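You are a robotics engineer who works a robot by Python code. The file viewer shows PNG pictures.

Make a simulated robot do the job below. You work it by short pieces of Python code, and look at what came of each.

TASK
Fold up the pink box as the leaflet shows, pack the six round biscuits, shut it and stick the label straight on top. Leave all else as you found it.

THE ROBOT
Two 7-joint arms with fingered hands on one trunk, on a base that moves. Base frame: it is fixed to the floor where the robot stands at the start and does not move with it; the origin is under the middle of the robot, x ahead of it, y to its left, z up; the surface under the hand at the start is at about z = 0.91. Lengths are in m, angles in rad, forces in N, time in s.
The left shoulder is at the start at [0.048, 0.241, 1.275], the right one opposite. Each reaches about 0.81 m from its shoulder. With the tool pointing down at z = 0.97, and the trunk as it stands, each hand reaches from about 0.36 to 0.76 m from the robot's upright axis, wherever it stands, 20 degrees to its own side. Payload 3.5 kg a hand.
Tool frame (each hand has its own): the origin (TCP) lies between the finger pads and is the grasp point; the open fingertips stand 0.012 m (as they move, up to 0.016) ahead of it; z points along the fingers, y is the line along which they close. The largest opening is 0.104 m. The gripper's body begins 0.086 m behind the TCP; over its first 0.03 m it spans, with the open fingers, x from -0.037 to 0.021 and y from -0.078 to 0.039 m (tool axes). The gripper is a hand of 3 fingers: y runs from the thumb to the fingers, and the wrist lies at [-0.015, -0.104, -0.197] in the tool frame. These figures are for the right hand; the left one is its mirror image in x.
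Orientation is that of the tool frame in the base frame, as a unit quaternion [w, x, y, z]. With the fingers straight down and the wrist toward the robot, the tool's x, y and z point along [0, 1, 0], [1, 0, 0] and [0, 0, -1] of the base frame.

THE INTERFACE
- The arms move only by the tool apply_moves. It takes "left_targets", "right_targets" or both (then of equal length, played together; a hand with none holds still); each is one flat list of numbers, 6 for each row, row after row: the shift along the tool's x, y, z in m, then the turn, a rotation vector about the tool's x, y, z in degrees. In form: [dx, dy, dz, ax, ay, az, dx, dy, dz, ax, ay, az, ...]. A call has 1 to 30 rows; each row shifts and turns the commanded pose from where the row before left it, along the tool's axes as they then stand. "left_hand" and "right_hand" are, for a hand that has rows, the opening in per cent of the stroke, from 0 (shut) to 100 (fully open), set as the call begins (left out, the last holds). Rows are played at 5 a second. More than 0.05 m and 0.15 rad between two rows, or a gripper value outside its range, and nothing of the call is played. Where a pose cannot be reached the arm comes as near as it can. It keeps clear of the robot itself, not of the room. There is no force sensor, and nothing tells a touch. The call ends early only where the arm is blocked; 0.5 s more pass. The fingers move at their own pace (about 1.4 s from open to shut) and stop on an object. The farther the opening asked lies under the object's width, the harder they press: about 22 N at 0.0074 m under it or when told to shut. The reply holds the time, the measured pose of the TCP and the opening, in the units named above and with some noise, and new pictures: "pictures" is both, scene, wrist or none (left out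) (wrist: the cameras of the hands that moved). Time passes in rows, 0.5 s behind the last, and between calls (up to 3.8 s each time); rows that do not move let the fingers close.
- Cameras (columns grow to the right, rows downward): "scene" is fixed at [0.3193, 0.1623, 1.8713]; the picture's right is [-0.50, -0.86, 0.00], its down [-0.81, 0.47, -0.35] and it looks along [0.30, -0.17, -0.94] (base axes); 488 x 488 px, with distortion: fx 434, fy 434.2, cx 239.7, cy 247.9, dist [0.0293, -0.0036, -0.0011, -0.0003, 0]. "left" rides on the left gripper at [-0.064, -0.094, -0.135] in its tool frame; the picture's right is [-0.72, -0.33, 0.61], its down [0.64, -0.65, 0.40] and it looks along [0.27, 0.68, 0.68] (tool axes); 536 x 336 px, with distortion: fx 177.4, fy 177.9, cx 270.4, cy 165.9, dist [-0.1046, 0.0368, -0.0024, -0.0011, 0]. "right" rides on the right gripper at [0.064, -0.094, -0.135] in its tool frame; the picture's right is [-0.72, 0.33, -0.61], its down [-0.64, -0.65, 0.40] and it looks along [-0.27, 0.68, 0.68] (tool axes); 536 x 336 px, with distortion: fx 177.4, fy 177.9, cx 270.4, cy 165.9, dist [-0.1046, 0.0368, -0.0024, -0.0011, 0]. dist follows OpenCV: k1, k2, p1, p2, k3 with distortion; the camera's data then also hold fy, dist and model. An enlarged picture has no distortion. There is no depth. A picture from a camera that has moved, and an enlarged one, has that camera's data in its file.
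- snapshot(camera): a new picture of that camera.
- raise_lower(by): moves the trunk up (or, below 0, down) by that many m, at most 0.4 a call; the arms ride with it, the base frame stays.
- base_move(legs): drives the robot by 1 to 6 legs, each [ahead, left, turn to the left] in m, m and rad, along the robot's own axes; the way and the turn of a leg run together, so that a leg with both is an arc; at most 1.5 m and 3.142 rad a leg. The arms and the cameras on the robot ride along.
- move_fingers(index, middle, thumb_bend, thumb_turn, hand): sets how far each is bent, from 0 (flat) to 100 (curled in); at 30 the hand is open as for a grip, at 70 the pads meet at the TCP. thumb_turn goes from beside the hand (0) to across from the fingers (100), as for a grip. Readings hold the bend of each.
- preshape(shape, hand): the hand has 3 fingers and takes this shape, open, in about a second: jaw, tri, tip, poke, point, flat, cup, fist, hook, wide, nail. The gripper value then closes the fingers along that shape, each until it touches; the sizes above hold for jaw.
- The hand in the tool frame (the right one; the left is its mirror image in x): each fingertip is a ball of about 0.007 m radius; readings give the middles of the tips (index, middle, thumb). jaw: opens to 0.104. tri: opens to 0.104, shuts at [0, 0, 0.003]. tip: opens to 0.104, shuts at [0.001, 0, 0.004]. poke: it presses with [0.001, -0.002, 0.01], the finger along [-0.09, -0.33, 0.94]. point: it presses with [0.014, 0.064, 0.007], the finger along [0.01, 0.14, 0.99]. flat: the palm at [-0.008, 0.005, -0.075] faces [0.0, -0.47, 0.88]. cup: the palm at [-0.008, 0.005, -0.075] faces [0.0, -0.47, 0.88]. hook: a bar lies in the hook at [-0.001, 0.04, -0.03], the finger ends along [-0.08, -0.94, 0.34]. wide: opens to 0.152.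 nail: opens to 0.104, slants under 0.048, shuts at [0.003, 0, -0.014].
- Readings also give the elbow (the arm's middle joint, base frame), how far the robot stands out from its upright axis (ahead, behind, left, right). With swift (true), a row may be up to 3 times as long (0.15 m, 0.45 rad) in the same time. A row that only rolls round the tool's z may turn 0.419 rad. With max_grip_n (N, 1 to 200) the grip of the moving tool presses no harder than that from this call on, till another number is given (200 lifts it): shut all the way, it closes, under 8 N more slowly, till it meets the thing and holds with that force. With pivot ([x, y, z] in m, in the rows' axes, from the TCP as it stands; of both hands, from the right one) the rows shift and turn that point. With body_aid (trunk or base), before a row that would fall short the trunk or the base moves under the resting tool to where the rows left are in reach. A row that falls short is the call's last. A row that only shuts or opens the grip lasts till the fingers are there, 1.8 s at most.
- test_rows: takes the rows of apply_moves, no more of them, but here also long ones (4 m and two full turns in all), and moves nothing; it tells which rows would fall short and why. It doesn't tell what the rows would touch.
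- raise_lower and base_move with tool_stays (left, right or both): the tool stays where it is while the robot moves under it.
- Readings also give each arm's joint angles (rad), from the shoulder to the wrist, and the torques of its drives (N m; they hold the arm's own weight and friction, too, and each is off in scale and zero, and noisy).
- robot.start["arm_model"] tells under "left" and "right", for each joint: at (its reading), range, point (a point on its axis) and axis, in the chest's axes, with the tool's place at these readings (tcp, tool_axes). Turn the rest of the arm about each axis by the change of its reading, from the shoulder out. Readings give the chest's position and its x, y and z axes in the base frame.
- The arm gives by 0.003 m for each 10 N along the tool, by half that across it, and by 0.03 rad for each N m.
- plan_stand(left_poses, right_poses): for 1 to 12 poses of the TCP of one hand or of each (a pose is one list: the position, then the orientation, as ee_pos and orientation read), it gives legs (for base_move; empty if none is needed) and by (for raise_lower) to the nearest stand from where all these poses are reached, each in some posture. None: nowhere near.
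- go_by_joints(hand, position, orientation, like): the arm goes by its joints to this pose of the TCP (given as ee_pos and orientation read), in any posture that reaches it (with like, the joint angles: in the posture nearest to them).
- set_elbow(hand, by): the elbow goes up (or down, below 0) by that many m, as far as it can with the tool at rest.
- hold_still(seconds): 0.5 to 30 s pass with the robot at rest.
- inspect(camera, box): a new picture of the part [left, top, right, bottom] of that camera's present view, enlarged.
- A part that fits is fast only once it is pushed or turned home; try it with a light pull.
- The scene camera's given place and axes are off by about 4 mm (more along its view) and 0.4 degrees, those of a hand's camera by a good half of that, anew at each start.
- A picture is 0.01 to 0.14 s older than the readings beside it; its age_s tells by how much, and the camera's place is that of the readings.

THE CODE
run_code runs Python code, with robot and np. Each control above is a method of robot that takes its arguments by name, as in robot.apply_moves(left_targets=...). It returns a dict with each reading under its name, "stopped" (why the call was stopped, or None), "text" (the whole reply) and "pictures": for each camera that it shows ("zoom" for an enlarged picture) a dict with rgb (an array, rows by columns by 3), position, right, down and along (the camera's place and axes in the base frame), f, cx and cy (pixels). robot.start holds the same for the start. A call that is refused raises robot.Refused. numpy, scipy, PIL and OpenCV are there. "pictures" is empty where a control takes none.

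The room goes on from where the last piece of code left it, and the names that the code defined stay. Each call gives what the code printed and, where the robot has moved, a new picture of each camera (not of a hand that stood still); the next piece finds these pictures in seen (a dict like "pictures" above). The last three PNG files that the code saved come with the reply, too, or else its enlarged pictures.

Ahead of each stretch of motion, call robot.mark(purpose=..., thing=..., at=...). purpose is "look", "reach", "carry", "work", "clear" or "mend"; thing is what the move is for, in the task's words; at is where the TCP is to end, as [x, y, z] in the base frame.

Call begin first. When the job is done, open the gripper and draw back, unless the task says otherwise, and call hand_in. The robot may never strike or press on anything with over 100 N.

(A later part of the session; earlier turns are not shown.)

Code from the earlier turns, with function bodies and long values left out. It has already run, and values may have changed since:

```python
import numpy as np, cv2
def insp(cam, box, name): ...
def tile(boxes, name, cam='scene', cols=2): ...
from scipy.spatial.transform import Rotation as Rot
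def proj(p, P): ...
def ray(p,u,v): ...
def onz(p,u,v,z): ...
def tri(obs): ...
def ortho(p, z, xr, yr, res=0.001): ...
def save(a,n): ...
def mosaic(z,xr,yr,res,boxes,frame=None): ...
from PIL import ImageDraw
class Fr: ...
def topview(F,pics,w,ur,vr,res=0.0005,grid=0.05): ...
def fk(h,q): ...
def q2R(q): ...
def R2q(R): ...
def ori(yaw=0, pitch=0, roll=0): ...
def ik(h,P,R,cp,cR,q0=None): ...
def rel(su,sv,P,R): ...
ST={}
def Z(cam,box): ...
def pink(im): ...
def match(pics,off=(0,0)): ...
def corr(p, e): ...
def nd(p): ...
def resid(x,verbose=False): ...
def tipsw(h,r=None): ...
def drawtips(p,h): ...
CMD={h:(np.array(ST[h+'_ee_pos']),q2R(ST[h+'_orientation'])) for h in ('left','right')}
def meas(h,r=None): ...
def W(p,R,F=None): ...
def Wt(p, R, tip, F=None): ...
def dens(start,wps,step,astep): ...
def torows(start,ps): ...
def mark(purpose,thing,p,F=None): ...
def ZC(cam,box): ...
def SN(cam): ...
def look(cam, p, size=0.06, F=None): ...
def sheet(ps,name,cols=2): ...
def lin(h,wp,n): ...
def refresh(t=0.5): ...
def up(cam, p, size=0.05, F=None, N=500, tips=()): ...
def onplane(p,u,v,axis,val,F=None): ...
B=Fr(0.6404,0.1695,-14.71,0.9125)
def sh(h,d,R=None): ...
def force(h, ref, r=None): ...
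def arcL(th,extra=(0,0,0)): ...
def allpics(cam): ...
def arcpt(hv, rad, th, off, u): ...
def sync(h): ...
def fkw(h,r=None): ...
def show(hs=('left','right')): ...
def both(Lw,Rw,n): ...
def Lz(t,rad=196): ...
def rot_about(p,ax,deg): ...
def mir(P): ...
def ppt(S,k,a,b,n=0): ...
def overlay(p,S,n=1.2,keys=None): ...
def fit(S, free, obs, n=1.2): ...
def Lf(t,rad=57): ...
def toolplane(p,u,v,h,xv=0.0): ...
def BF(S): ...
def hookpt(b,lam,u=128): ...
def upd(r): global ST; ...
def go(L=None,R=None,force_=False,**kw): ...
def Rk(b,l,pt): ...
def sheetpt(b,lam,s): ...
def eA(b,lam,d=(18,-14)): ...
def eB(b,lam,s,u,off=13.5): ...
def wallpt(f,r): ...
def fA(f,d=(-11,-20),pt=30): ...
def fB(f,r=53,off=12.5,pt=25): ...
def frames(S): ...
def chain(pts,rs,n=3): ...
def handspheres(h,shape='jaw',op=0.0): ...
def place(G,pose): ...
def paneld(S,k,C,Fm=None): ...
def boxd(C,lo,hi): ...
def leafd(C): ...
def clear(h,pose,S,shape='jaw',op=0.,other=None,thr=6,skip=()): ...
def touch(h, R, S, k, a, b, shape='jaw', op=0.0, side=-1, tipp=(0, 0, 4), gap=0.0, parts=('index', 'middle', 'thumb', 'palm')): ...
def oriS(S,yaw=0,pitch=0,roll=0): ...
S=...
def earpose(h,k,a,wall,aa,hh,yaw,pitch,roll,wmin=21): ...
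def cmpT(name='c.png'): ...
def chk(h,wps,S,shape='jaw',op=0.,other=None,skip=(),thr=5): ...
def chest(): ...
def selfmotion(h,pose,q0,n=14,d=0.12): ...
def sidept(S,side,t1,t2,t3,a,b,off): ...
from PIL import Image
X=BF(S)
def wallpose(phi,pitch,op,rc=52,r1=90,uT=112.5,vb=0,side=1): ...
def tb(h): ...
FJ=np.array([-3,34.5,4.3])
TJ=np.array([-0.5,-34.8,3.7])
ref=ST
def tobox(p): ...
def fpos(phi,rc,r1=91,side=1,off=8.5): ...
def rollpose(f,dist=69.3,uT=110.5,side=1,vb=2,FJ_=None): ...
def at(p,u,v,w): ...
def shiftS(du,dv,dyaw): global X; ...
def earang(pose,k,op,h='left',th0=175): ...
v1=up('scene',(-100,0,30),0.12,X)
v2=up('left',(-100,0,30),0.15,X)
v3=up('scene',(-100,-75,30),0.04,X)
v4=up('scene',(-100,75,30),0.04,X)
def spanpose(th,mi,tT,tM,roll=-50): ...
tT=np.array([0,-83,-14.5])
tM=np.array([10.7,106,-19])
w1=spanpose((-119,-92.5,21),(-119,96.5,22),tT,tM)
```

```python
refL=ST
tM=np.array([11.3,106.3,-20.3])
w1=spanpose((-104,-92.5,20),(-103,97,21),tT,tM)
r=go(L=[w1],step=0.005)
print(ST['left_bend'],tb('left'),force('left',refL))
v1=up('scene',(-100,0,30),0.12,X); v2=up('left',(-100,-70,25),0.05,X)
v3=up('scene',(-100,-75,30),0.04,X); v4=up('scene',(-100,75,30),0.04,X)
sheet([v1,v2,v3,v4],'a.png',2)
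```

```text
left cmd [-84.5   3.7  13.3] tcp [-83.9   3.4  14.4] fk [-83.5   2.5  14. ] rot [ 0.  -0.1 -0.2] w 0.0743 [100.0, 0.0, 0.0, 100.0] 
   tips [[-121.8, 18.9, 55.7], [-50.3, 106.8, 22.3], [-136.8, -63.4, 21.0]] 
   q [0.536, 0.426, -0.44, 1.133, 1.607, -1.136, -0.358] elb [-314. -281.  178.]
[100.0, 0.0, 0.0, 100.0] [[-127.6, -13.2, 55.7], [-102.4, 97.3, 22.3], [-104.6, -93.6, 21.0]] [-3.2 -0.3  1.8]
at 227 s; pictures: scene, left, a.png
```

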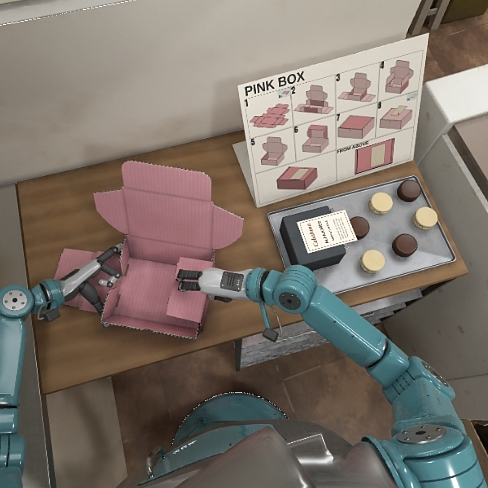

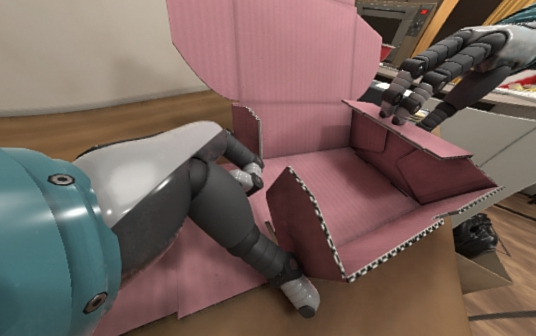

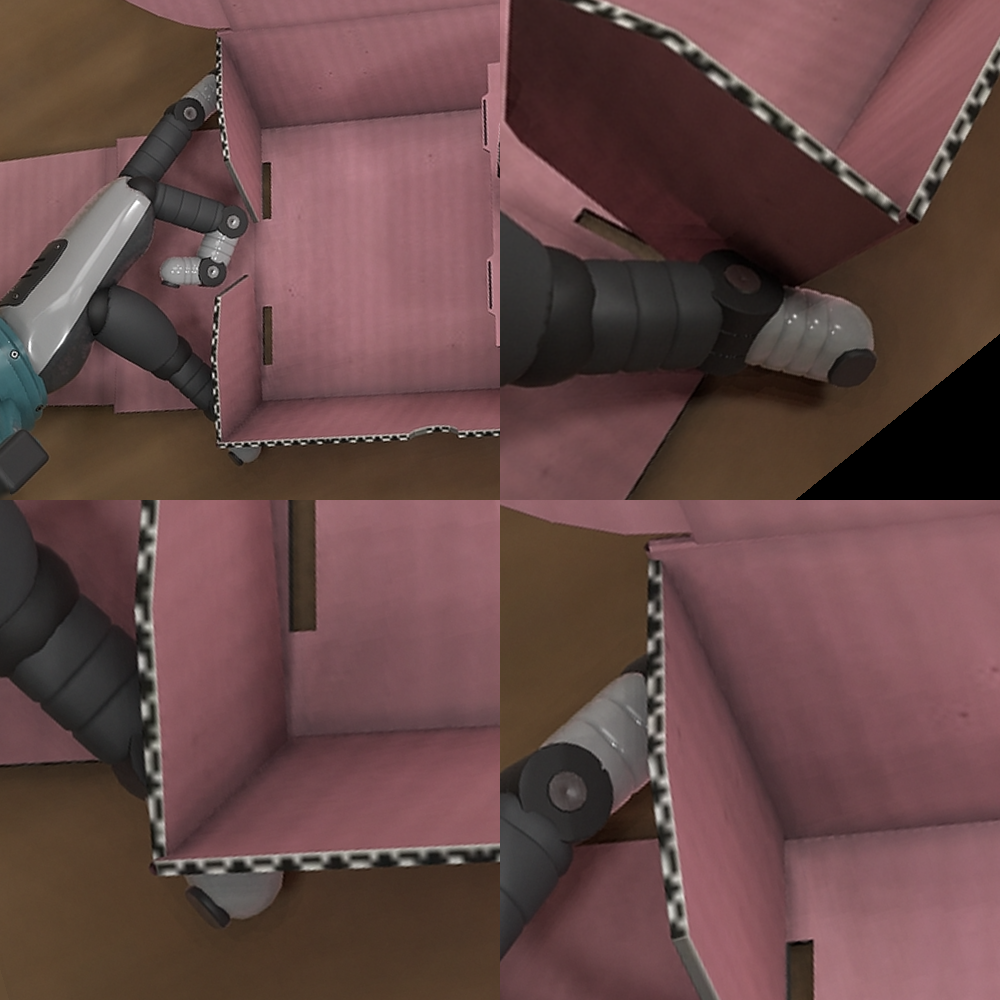

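```python
w_=rollpose((56.5,103.5),uT=110)
mark('work','pink box: hold front and back walls upright',B.b(CMD['left'][0])*1000)
r=go(R=[w_],step=0.01)
print(tb('right'),force('right',ref))
r=upd(robot.move_fingers(middle=9,thumb_bend=10,hand='left'))
print(ST['left_bend'],ST['left_fingertips'],tb('left'),force('left',refL))
v1=up('scene',(0,0,30),0.16,X); v2=up('left',(-30,0,35),0.15,X)
v3=up('left',(-100,-70,25),0.05,X); v4=up('scene',(-100,75,30),0.05,X)
sheet([overlay(v1,S),overlay(v2,S),v3,v4],'a.png',2)
```

```text
right cmd [ 75.  -64.8  84.8] tcp [ 75.4 -65.7  83.5] fk [ 75.3 -66.7  85.2] rot [-0.2 -0.   0. ] w 0.053 [50.0, 49.0, 49.0, 100.0] 
   tips [[48.2, -59.4, 100.5], [55.8, -43.1, 101.9], [98.1, -76.3, 58.8]] 
   q [0.19, 0.518, -0.534, 1.911, 1.412, -0.632, -0.904] elb [ 420. -375.  150.]
[[59.6, -8.1, 100.5], [59.1, 9.9, 101.9], [111.8, -1.1, 58.8]] [ 3.2 -0.  -0.1]
[100.0, 5.0, 0.0, 100.0] [[-0.0057, -0.0045, -0.0577], [0.0089, 0.1003, -0.0142], [0.009, -0.0764, -0.0079]] [[-126.3, -13.7, 53.6], [-95.4, 90.4, 17.6], [-102.4, -86.0, 8.2]] [-1.6  0.2  0.5]
at 230 s; pictures: scene, right, a.png
```

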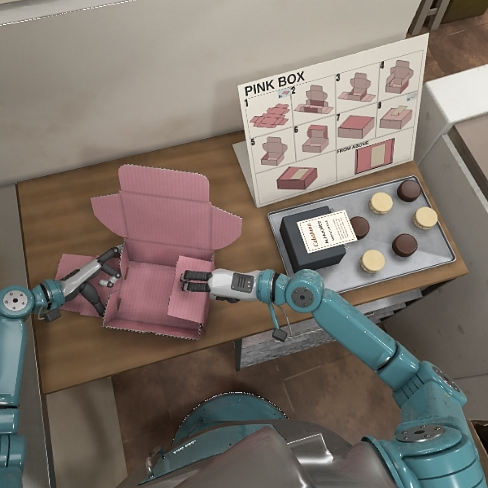

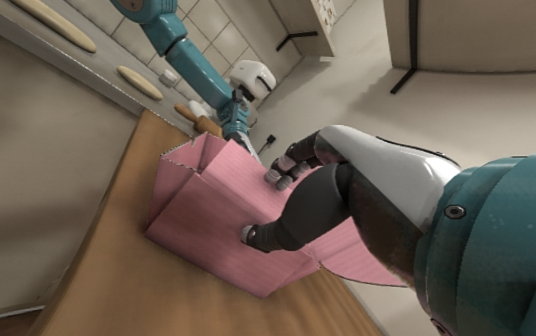

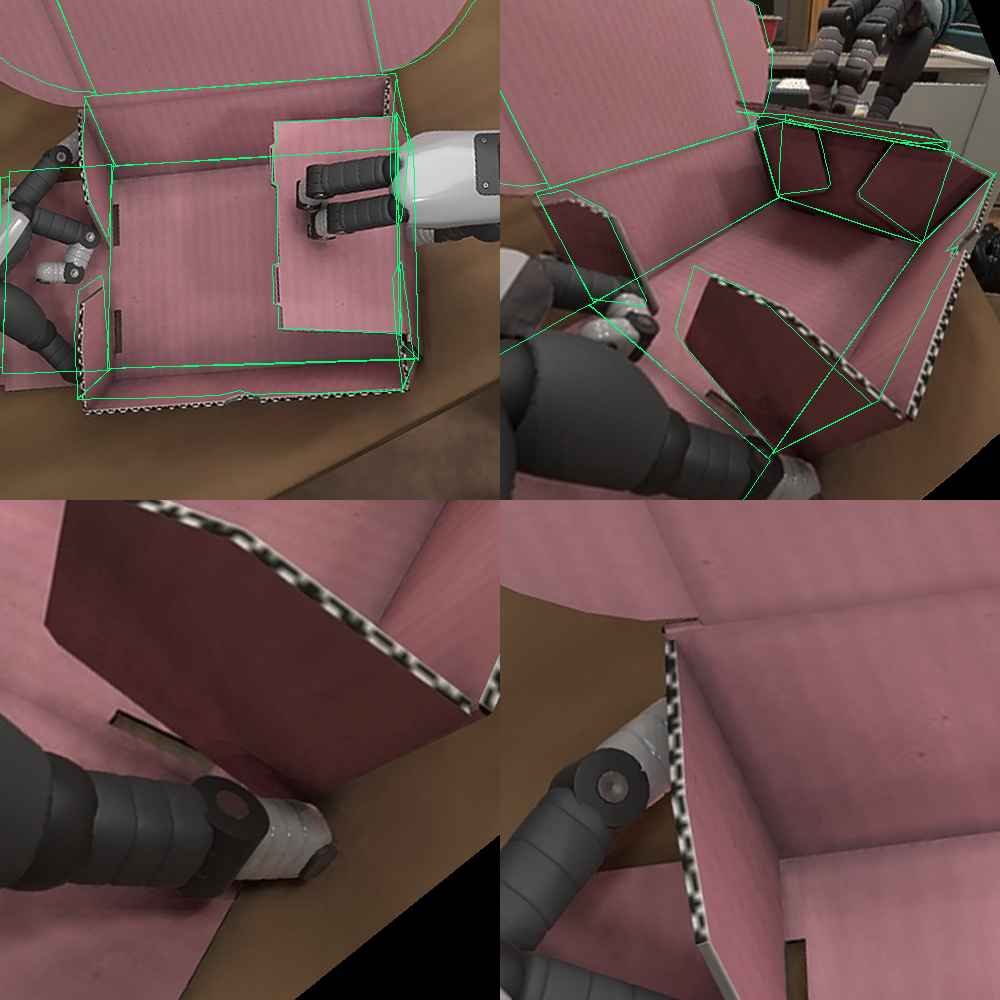

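```python
shiftS(0,-4.5,2)
S.update(r2=30,r3=35)
v3=up('scene',(-97,-50,0),0.04,X); v4=up('scene',(-97,50,0),0.04,X); v5=up('right',(103,-70,0),0.04,X); v6=up('right',(103,70,0),0.05,X)
def slots(v):
    a=overlay(v,S,1.3); I=Image.fromarray(a); d=ImageDraw.Draw(I)
    for su in (-1,1):
        for sv in (-1,1):
            P=np.array([ppt(S,'base',su*a_,sv*b_,1.3) for a_,b_ in [(94.5,22),(99.5,22),(99.5,51),(94.5,51),(94.5,22)]])
            uv=proj(v,B.w(P/1000))
            if np.abs(uv).max()<3000: d.line([tuple(x) for x in uv],fill=(255,255,0))
    return np.array(I)
sheet([slots(v) for v in (v3,v4,v5,v6)],'a.png',2)
print(tb('left'))
```

```text
{'u': np.float64(-3.6), 'v': np.float64(-29.8), 'b': 67, 'yaw': -24.3, 'f': 67, 'lid': -1.6, 'tuck': 0, 'lr': 0, 'w': 1.7, 'br': 93, 'fr': 93, 'r1': 91, 'r2': 5, 'r3': 73, 'fl': 92, 'bl': 95}
[[-126.6, -4.8, 53.6], [-92.0, 98.1, 17.6], [-105.1, -77.9, 8.2]]
at 230 s; pictures: a.png
```

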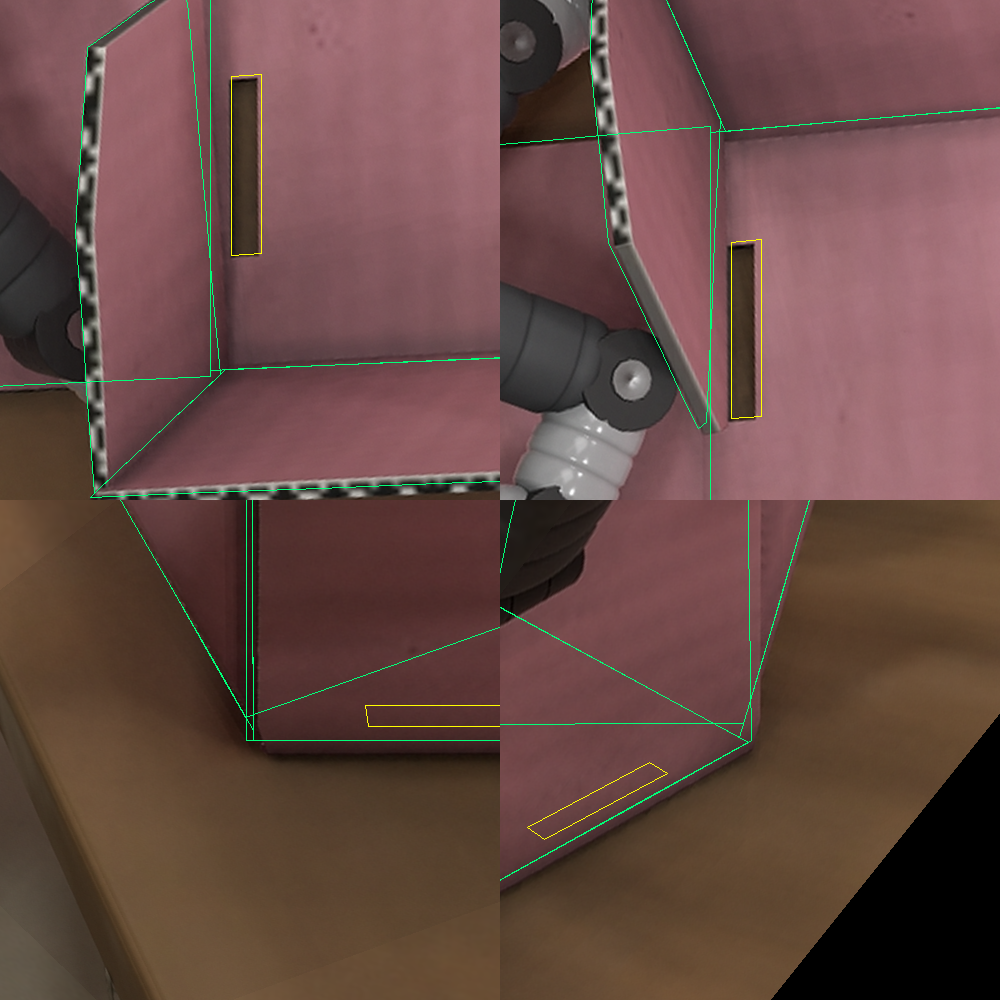

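```python
tT=np.array([9,-76.4,-8]); tM=np.array([9,99,-13.5])
w1=spanpose((-102.5,-87.5,22),(-99.5,88,21),tT,tM)
print(np.round(X.b(CMD['left'][0])*1000),np.round(X.b(w1[0])*1000))
r=go(L=[w1],step=0.004,astep=0.03)
print(ST['left_bend'],ST['left_fingertips'],tb('left'),force('left',refL))
v1=up('scene',(0,0,30),0.16,X); v2=up('left',(-30,0,35),0.15,X)
v3=up('left',(-100,-70,25),0.05,X); v4=up('scene',(-100,75,30),0.05,X)
sheet([overlay(v1,S),overlay(v2,S),v3,v4],'a.png',2)
```

```text
[-87.  -3.  13.] [-87. -12.  22.]
left cmd [-88.1  -4.4  21.8] tcp [-88.2  -3.7  22.5] fk [-86.6  -5.7  23. ] rot [ 0.1 -0.3  0. ] w 0.0702 [100.0, 6.0, 1.0, 100.0] 
   tips [[-126.3, 11.3, 63.9], [-58.3, 92.2, 22.6], [-131.9, -58.4, 14.7]] 
   q [0.482, 0.478, -0.442, 1.276, 1.559, -1.093, -0.183] elb [-329. -298.  175.]
[100.0, 6.0, 1.0, 100.0] [[-0.0057, -0.0045, -0.0577], [0.0087, 0.0992, -0.0139], [0.0164, -0.0682, -0.0052]] [[-128.7, -13.0, 63.9], [-100.0, 88.7, 22.6], [-105.1, -78.8, 14.7]] [-0.4 -0.6  0.3]
at 231 s; pictures: scene, left, a.png
```

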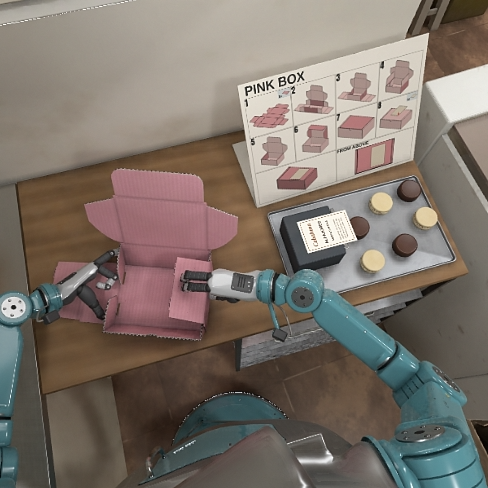

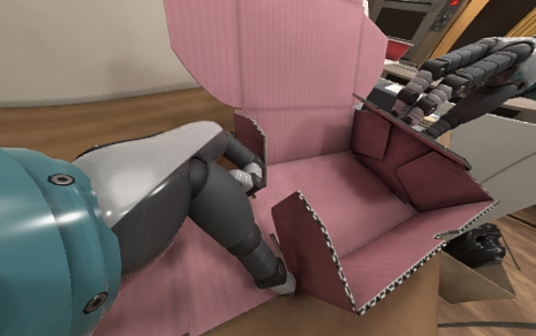

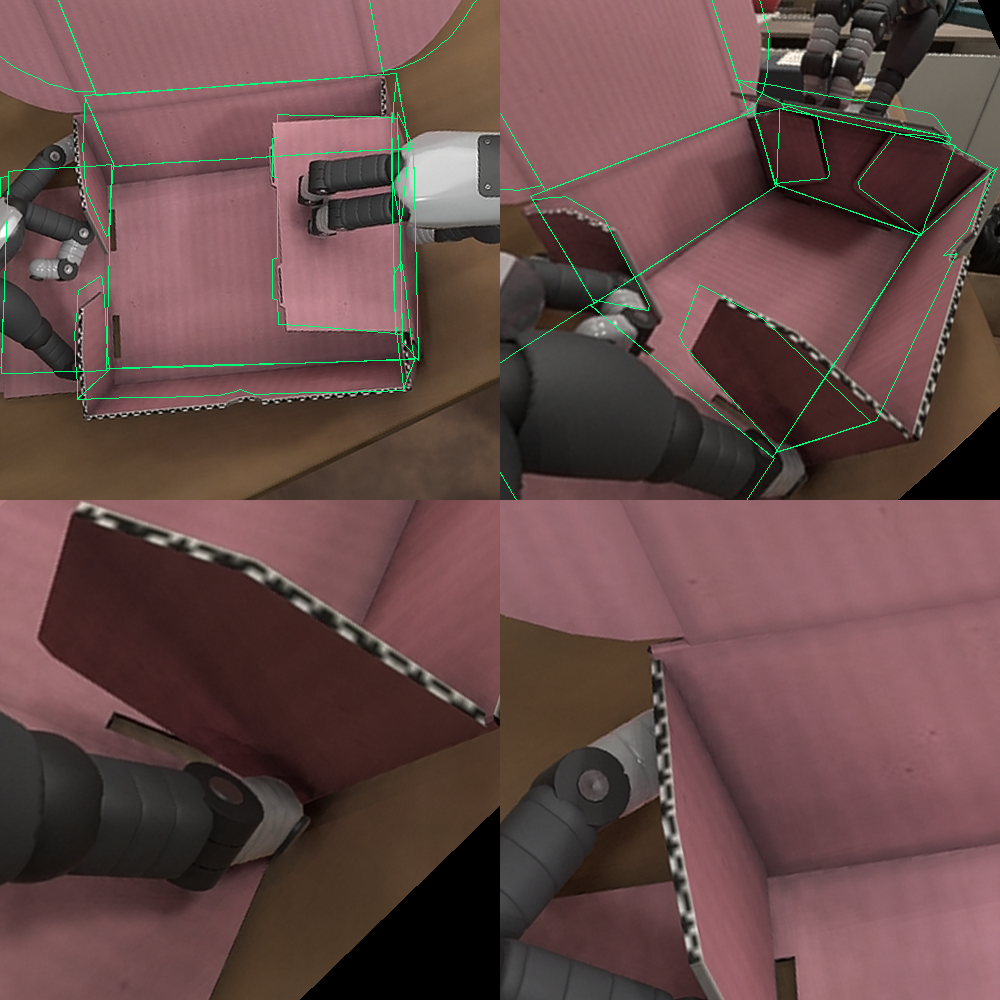

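```python
shiftS(0,-5,3)
w_=rollpose((51,90),uT=110.5)
print(np.round(X.b(CMD['right'][0])*1000),np.round(X.b(w_[0])*1000))
mark('mend','pink box: reseat the left hand on the walls',B.b(CMD['left'][0])*1000)
w_=(w_[0],CMD['right'][1]@Rot.from_euler('x',9,degrees=True).as_matrix())
w_=Wt((110.5,0,57),X.R.T@w_[1],TJ,X)
print(np.round(X.b(w_[0]+w_[1]@FJ/1000)*1000))
r=go(R=[w_],step=0.01)
r=upd(robot.move_fingers(middle=0,hand='left'))
print(tb('right'),force('right',ref))
print(ST['left_bend'],ST['left_fingertips'],tb('left'),force('left',refL))
v3=up('scene',(-97,-50,0),0.05,X); v4=up('scene',(-97,50,0),0.05,X); v5=up('right',(103,-70,0),0.04,X); v6=up('left',(-100,-70,25),0.05,X)
sheet([slots(v) for v in (v3,v4,v5,v6)],'a.png',2)
```

```text
{'u': np.float64(-5.7), 'v': np.float64(-34.4), 'b': 67, 'yaw': -21.3, 'f': 67, 'lid': -1.6, 'tuck': 0, 'lr': 0, 'w': 1.7, 'br': 93, 'fr': 93, 'r1': 91, 'r2': 30, 'r3': 35, 'fl': 92, 'bl': 95}
[86.  1. 85.] [83. -1. 76.]
[51.  8. 92.]
right cmd [ 71.8 -62.5  77.8] tcp [ 70.8 -63.4  79.6] fk [ 72.7 -64.4  79.7] rot [ 0.2 -0.  -0.2] w 0.0523 [50.0, 50.0, 49.0, 100.0] 
   tips [[41.6, -56.0, 92.2], [49.1, -39.6, 93.6], [96.1, -74.8, 59.7]] 
   q [0.267, 0.506, -0.581, 1.948, 1.133, -0.752, -0.613] elb [ 414. -358.  152.]
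[[50.2, -2.5, 92.5], [53.2, 15.0, 93.4], [109.8, -0.6, 59.4]] [ 3.4 -1.   3.2]
[100.0, 1.0, 11.0, 100.0] [[-0.0057, -0.0045, -0.0577], [0.0105, 0.1055, -0.0204], [0.0235, -0.0622, -0.0044]] [[-128.4, -0.5, 63.7], [-99.9, 106.4, 24.8], [-111.7, -61.3, 8.5]] [ 0.  -0.8  0.3]
at 233 s; pictures: scene, right, a.png
```

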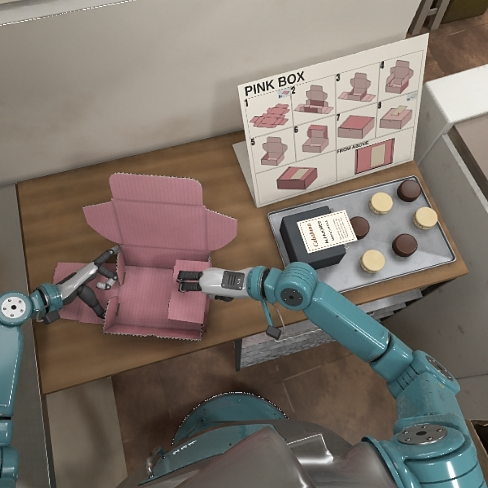

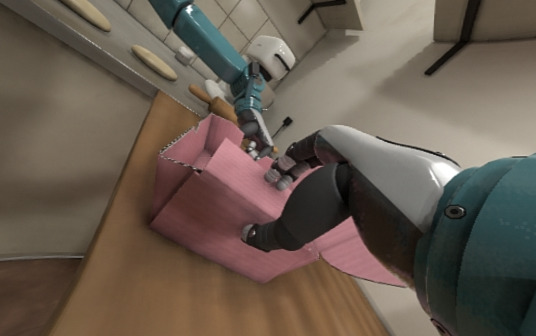

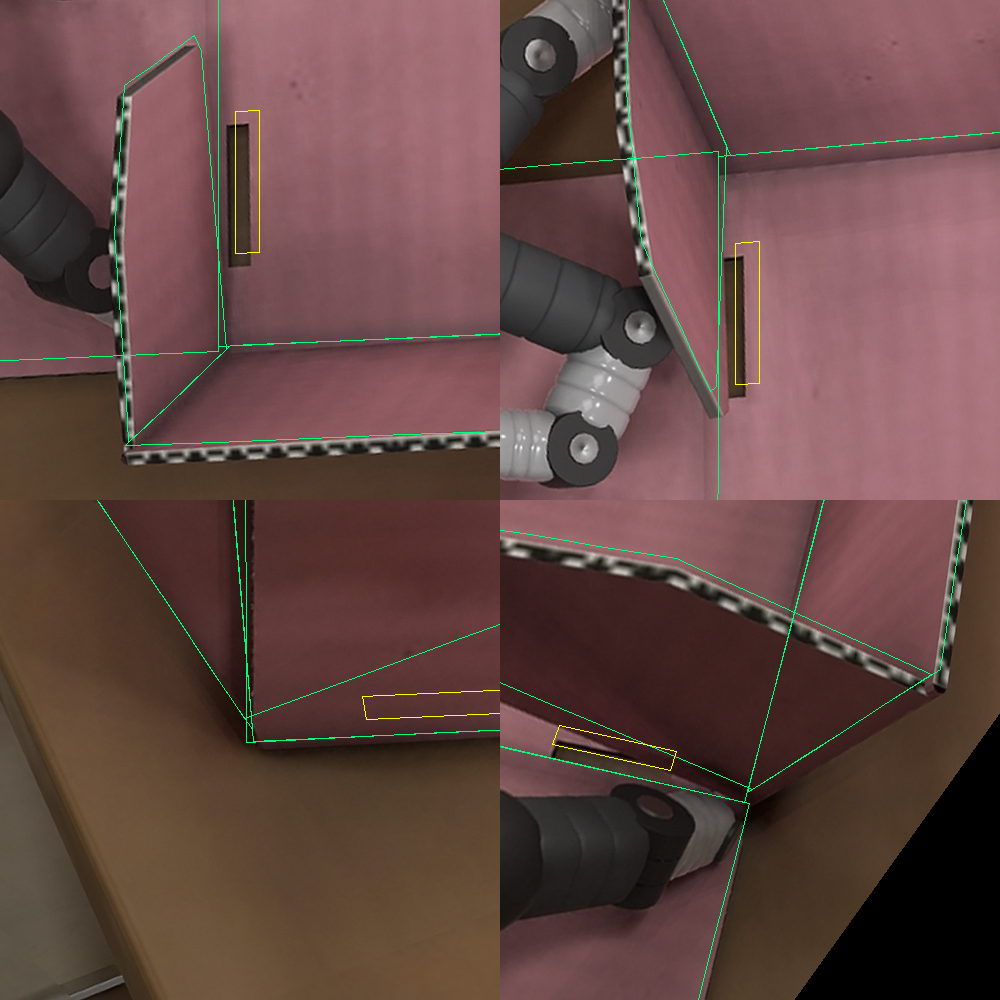

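```python
shiftS(-2,-1.5,0.7)
wr=sh('right',(0,0,-2))
tT=np.array([0,-83,-14.5]); tM=np.array([11,106.3,-20.3])
w0=spanpose((-138,-88,24),(-137,101,27),tT,tM)
print(np.round(X.b(CMD['left'][0])*1000),np.round(X.b(w0[0])*1000))
r=go(L=[W(X.b(CMD['left'][0])*1000+[-12,0,2],X.R.T@CMD['left'][1],X),w0],R=[wr],step=0.015,quiet=True)
r=upd(robot.preshape(shape='wide',hand='left'))
print(ST['left_bend'],ST['left_fingertips'],tb('left'))
```

```text
{'u': np.float64(-8.1), 'v': np.float64(-35.1), 'b': 67, 'yaw': -20.6, 'f': 67, 'lid': -1.6, 'tuck': 0, 'lr': 0, 'w': 1.7, 'br': 93, 'fr': 93, 'r1': 91, 'r2': 30, 'r3': 35, 'fl': 92, 'bl': 95}
[-86.   1.  22.] [-121.   -6.   18.]
[15.0, 17.0, 0.0, 100.0] [[-0.0055, 0.0825, -0.0128], [0.0113, 0.0812, -0.0107], [-0.0005, -0.0823, -0.0131]] [[-121.5, 75.9, 33.3], [-130.7, 75.7, 19.0], [-135.0, -88.1, 23.1]]
at 235 s; pictures: scene, left
```

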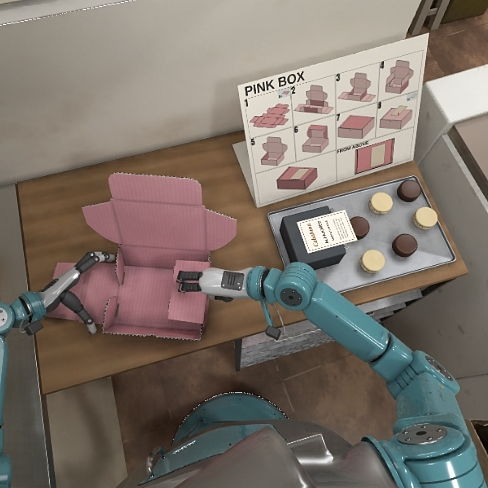

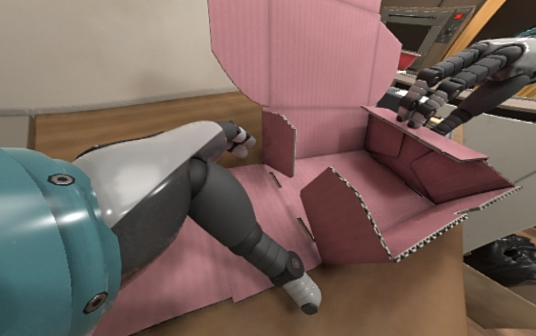

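```python
r=upd(robot.move_fingers(index=100,middle=0,hand='left'))
w1=spanpose((-120,-92.5,22),(-119,97,24),tT,tM); w2=spanpose((-103.5,-93,21),(-102.5,96.5,23),tT,tM)
mark('reach','pink box: hold front and back walls upright',B.b(w2[0])*1000)
r=go(L=[w1+(0.002,),w2+(0.004,)])
print(ST['left_bend'],ST['left_fingertips'],tb('left'),force('left',refL))
v1=up('scene',(0,0,30),0.16,X); v2=up('left',(-30,0,35),0.15,X)
v3=up('left',(-100,-70,25),0.05,X); v4=up('scene',(-100,75,30),0.05,X)
sheet([slots(v1),slots(v2),v3,v4],'a.png',2)
```

```text
left cmd [-93.3 -14.6  14.6] tcp [-92.2 -14.7  14.7] fk [-93.5 -14.3  16.3] rot [ 0.2 -0.2  0. ] w 0.0688 [97.0, 0.0, 0.0, 100.0] 
   tips [[-130.9, -8.5, 51.9], [-68.5, 90.9, 22.8], [-137.0, -86.5, 21.0]] 
   q [0.393, 0.51, -0.419, 1.346, 1.595, -1.005, -0.232] elb [-338. -320.  169.]
[97.0, 0.0, 0.0, 100.0] [[-0.0045, -0.0088, -0.0531], [0.011, 0.1062, -0.0193], [-0.0001, -0.0836, -0.0148]] [[-124.3, -18.3, 51.9], [-100.8, 96.7, 22.8], [-102.6, -93.5, 21.0]] [-0.1 -0.3  0.3]
at 240 s; pictures: scene, left, a.png
```

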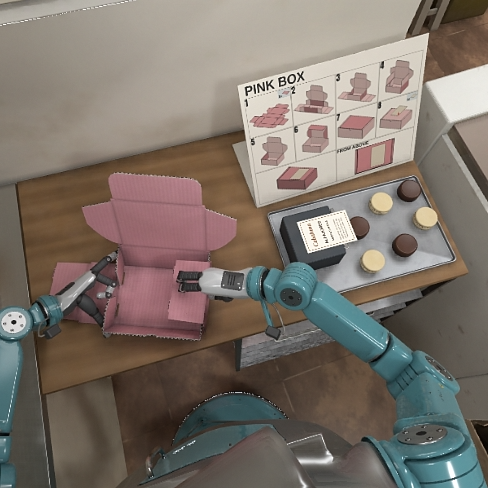

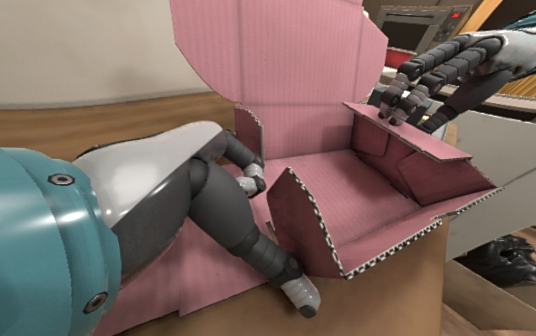

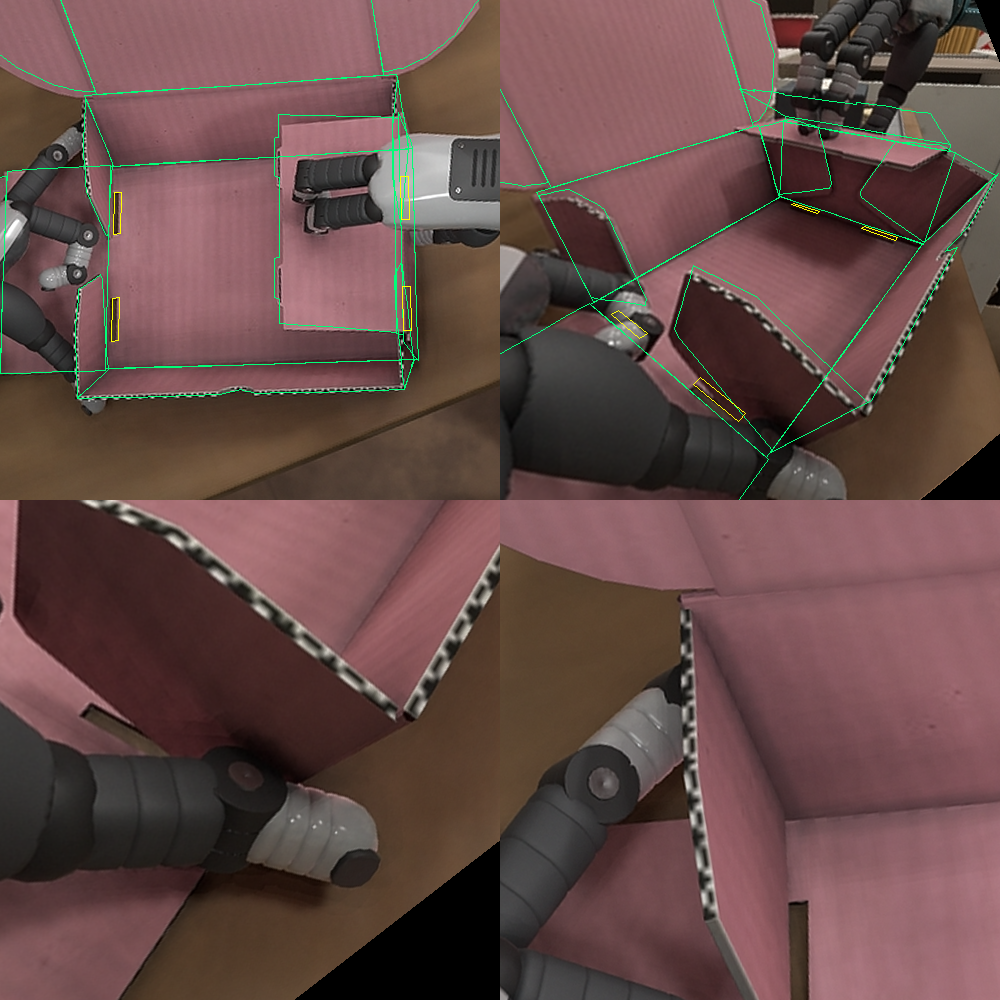

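```python
mark('work','pink box: hold front and back walls upright',B.b(CMD['left'][0])*1000)
r=upd(robot.move_fingers(middle=8,hand='left'))
print(ST['left_bend'],ST['left_fingertips'],tb('left'),force('left',refL))
w_=rollpose((56.5,103.5),uT=110)
r=go(R=[w_],L=[CMD['left']],step=0.01,max_grip_n=14,quiet=True)
r=upd(robot.move_fingers(middle=19,hand='left'))
print(tb('right'),force('right',ref))
print(ST['left_bend'],ST['left_fingertips'],tb('left'),force('left',refL))
v1=up('scene',(0,0,30),0.16,X); v2=up('left',(-30,0,35),0.15,X)
v3=up('left',(-100,-70,25),0.05,X); v4=up('scene',(-100,75,30),0.05,X)
sheet([slots(v1),slots(v2),v3,v4],'a.png',2)
```

```text
[100.0, 7.0, 0.0, 100.0] [[-0.005, -0.005, -0.0582], [0.0104, 0.0972, -0.0097], [-0.0001, -0.0836, -0.0148]] [[-128.1, -14.8, 55.7], [-94.3, 87.0, 16.5], [-102.7, -94.0, 21.3]] [-0.9  0.6  0.6]
[[58.3, -7.9, 103.6], [57.9, 10.4, 105.3], [111.0, -0.6, 61.3]] [ 2.9 -0.8 -0.5]
[100.0, 12.0, 0.0, 100.0] [[-0.005, -0.005, -0.0582], [0.0124, 0.0883, -0.0051], [-0.0001, -0.0836, -0.0148]] [[-128.9, -13.2, 56.6], [-93.4, 79.8, 12.8], [-103.7, -92.3, 21.9]] [-0.3  3.2  1.3]
at 244 s; pictures: scene, right, left, a.png
```

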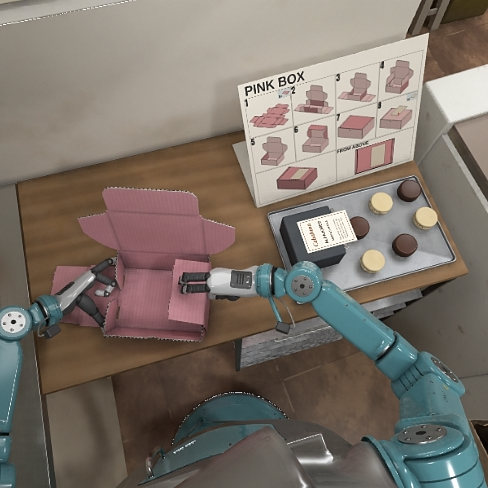

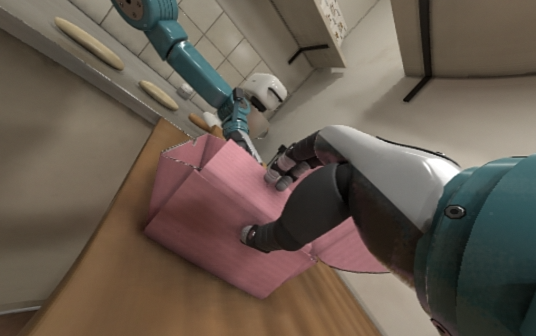

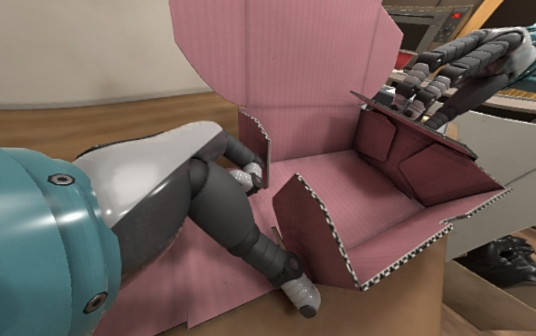

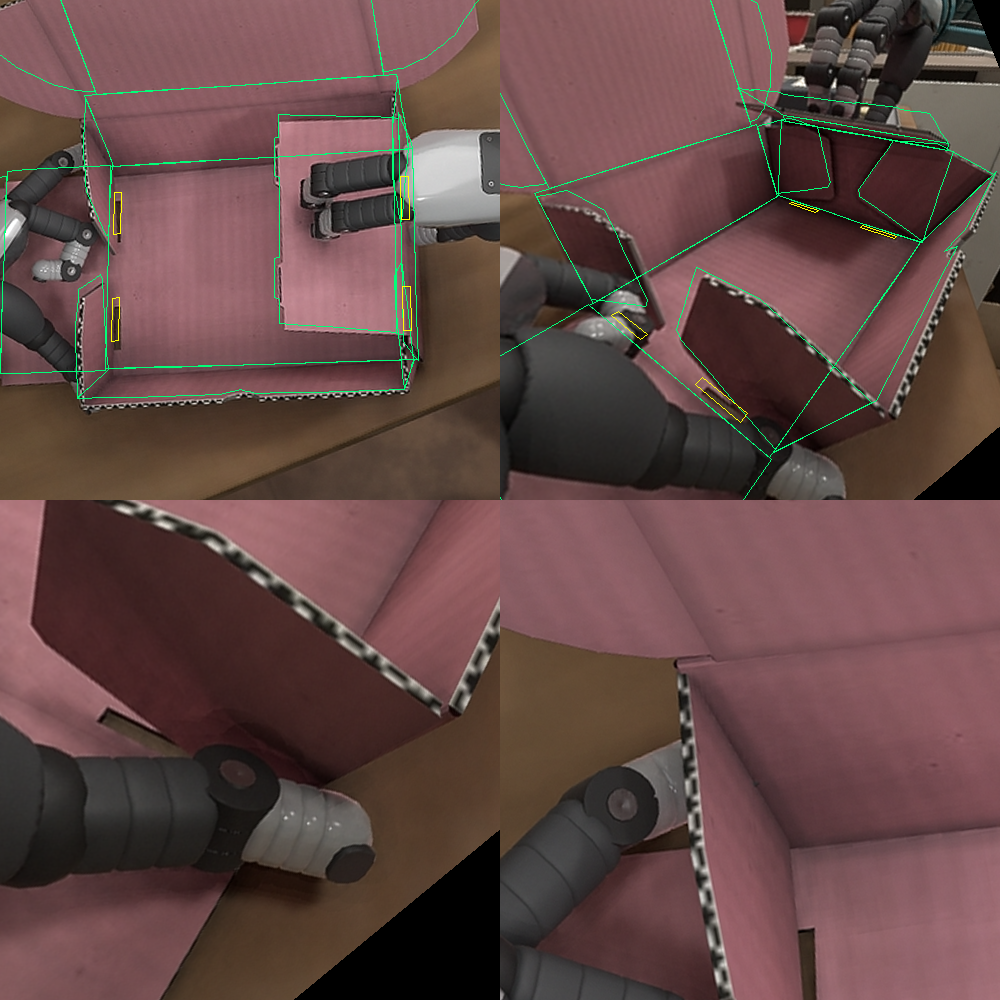

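```python
refresh(1.0)
print(tb('right'),force('right',ref))
print(ST['left_bend'],ST['left_fingertips'],tb('left'),force('left',refL))
v1=up('scene',(0,0,30),0.16,X); v2=up('left',(-30,0,35),0.15,X)
v3=up('left',(-100,-70,25),0.05,X); v4=up('right',(100,0,40),0.13,X)
sheet([slots(v1),slots(v2),v3,slots(v4)],'a.png',2)
```

```text
[[58.2, -7.8, 103.7], [57.9, 10.5, 105.4], [110.9, -0.5, 61.4]] [ 3.3 -1.2 -0. ]
[100.0, 12.0, 0.0, 100.0] [[-0.005, -0.005, -0.0582], [0.0124, 0.0883, -0.0051], [-0.0001, -0.0836, -0.0148]] [[-128.9, -13.5, 56.3], [-93.4, 79.6, 12.6], [-103.6, -92.5, 21.7]] [0.2 3.4 0.9]
at 245 s; pictures: scene, a.png
```

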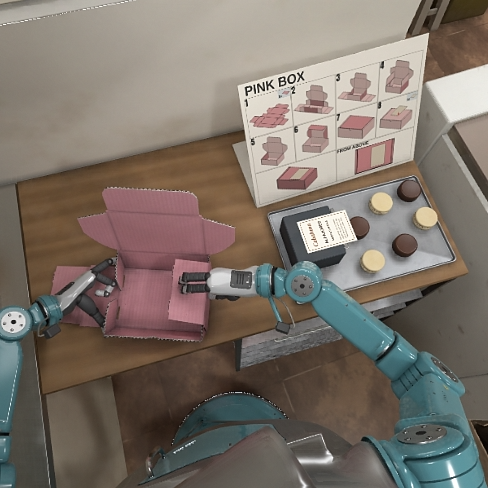

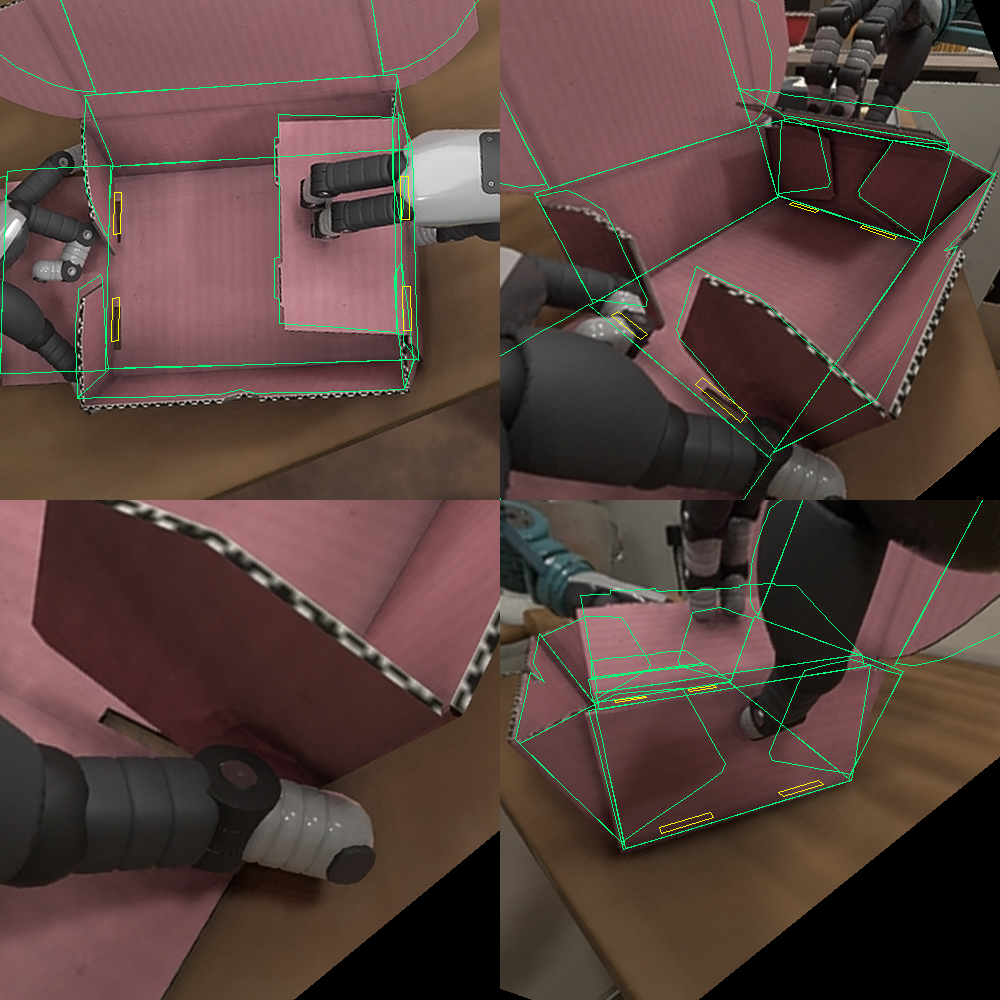

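```python
r=go(L=[CMD['left']],max_grip_n=200,quiet=True)
r=upd(robot.move_fingers(middle=21,hand='left'))
print(tb('right'),force('right',ref))
print(ST['left_bend'],ST['left_fingertips'],tb('left'),force('left',refL))
v1=up('scene',(0,0,30),0.16,X); v2=up('left',(-30,0,35),0.15,X)
v3=up('left',(-100,-70,25),0.05,X); v4=up('right',(100,0,40),0.13,X)
sheet([slots(v1),slots(v2),v3,slots(v4)],'a.png',2)
```

```text
[[58.1, -7.8, 103.7], [57.7, 10.5, 105.4], [110.8, -0.5, 61.4]] [ 3.  -0.7 -0.4]
[100.0, 24.0, 0.0, 100.0] [[-0.005, -0.005, -0.0582], [0.0107, 0.0695, 0.0036], [-0.0001, -0.0836, -0.0148]] [[-128.7, -13.5, 56.0], [-86.5, 60.2, 7.0], [-103.6, -92.7, 21.7]] [-0.3  1.6 -0.1]
at 246 s; pictures: scene, a.png
```

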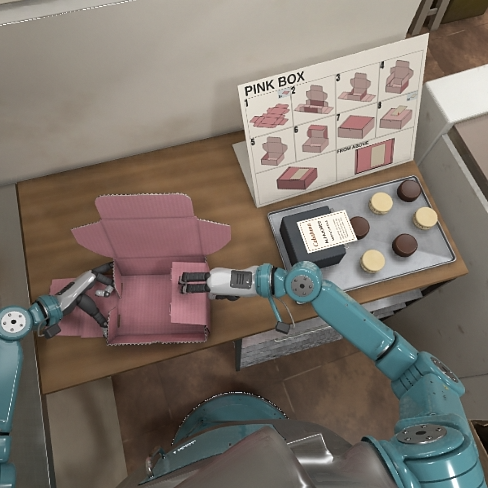

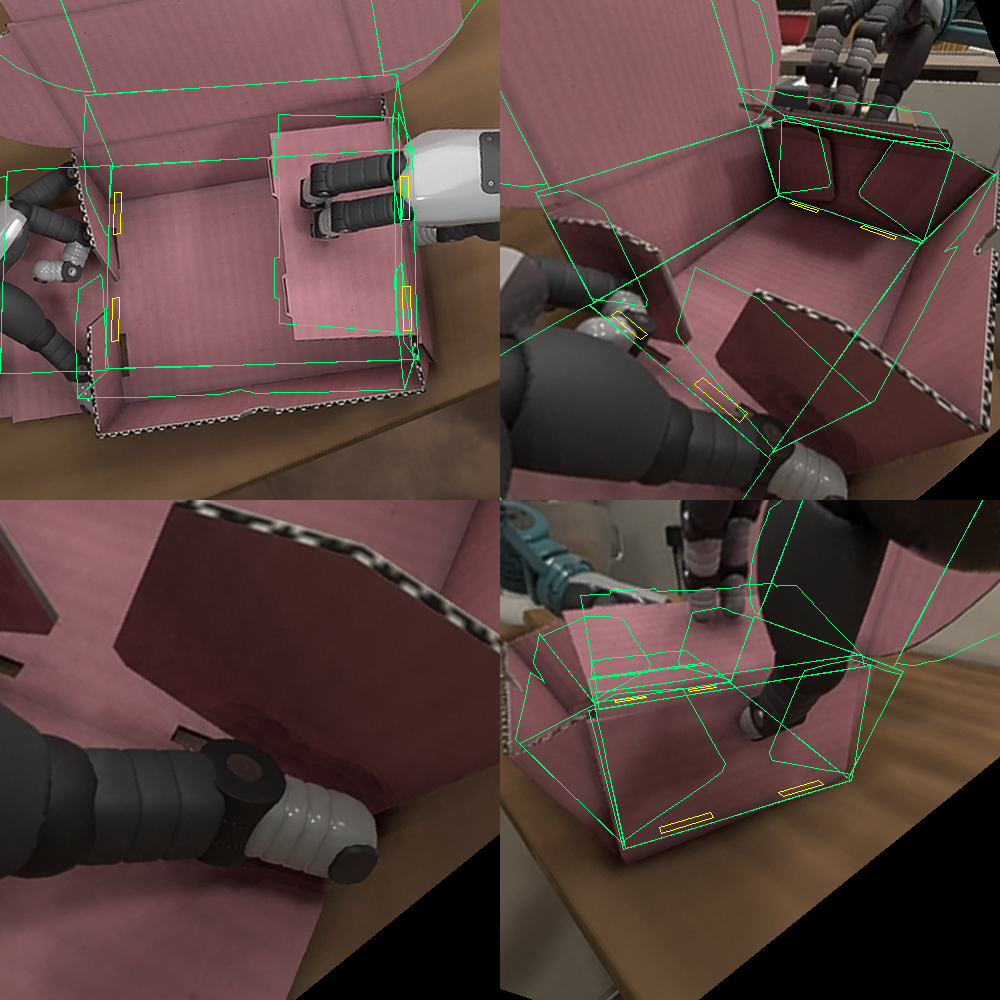

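```python
shiftS(4,-11,5.5)
S.update(b=80,bl=104,r2=30,r3=37)
v1=up('scene',(0,0,30),0.15,X,N=900); 
save(slots(v1),'a.png')
v2=up('left',(-30,0,35),0.15,X); v4=up('right',(100,0,40),0.13,X)
sheet([slots(v2),slots(v4)],'b.png',2)
```

```text
{'u': np.float64(-8.2), 'v': np.float64(-46.8), 'b': 67, 'yaw': -15.1, 'f': 67, 'lid': -1.6, 'tuck': 0, 'lr': 0, 'w': 1.7, 'br': 93, 'fr': 93, 'r1': 91, 'r2': 30, 'r3': 35, 'fl': 92, 'bl': 95}
at 246 s; pictures: a.png, b.png
```

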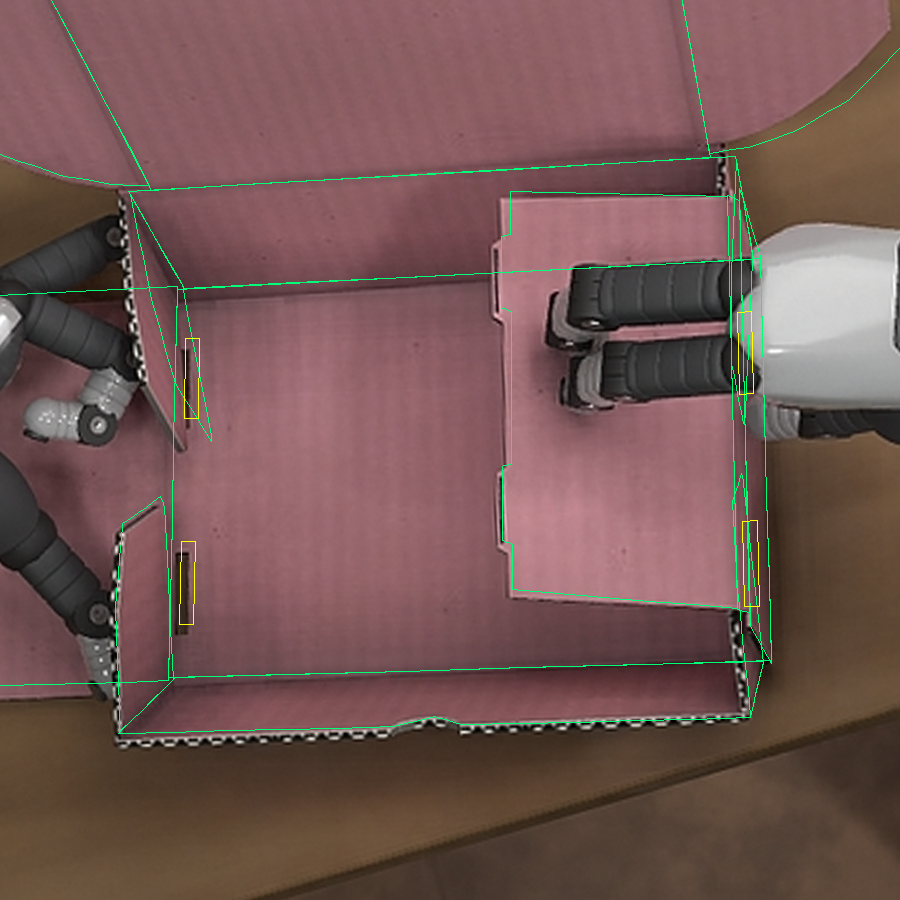

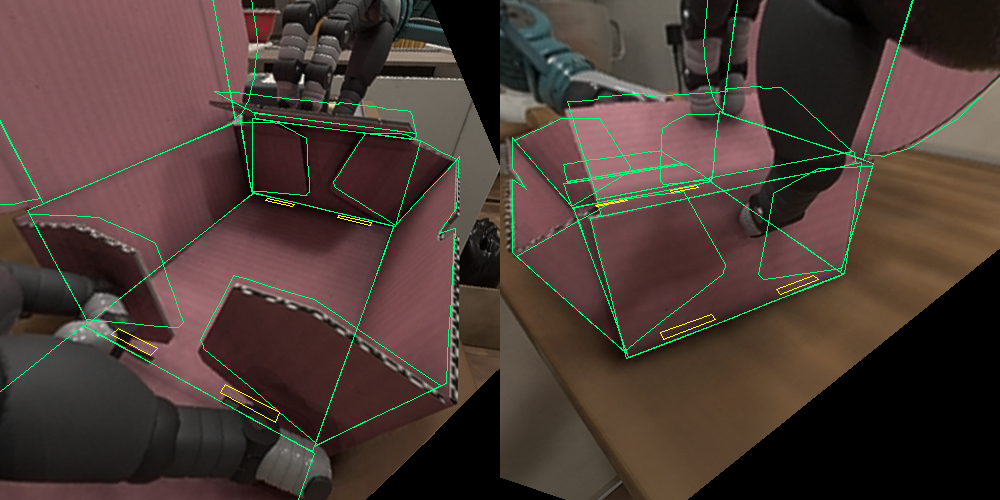

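```python
shiftS(-1.7,-2,0.8); S.update(b=78.5,bl=95,fl=92,r1=93)
print(np.round(X.b(CMD['right'][0])*1000),tb('right'),tb('left'),np.round(X.b(CMD['left'][0])*1000))
wr=rollpose((50.5,89.5),uT=110,vb=6)
mark('mend','pink box: take both left ears from above',(-102,-8,100),X)
r=go(R=[wr],step=0.006,astep=0.05,quiet=True)
print(tb('right'),force('right',ref))
p0=X.b(CMD['left'][0])*1000; R0=X.R.T@CMD['left'][1]
wps=[W(p0+[-6,4,1],R0,X)+(0.008,),W(p0+[-42,4,8],R0,X)]
r=go(L=wps,step=0.02,quiet=True)
wps=[W((-142,-4,70),ori(0,0,-30),X),W((-128,-8,108),ori(-3,0,-10),X),W((-102,-8,108),ori(-5,0,0),X)]
S.update(r2=5,r3=73)
print(chk('left',wps,S,'jaw',1.0,skip=('base',)))
```

```text
{'u': np.float64(-10.4), 'v': np.float64(-48.3), 'b': 80, 'yaw': -14.3, 'f': 67, 'lid': -1.6, 'tuck': 0, 'lr': 0, 'w': 1.7, 'br': 93, 'fr': 93, 'r1': 91, 'r2': 30, 'r3': 37, 'fl': 92, 'bl': 104}
[84.  3. 85.] [[55.9, -0.8, 103.7], [57.5, 17.5, 105.4], [109.0, 0.8, 61.4]] [[-130.5, 14.1, 56.0], [-80.4, 82.7, 7.0], [-114.2, -67.4, 21.7]] [-89.  12.  15.]
[[51.9, -2.0, 91.2], [52.5, 14.4, 90.8], [110.8, 4.1, 56.8]] [1.  1.1 1.6]
False
at 248 s; pictures: scene, right, left
```

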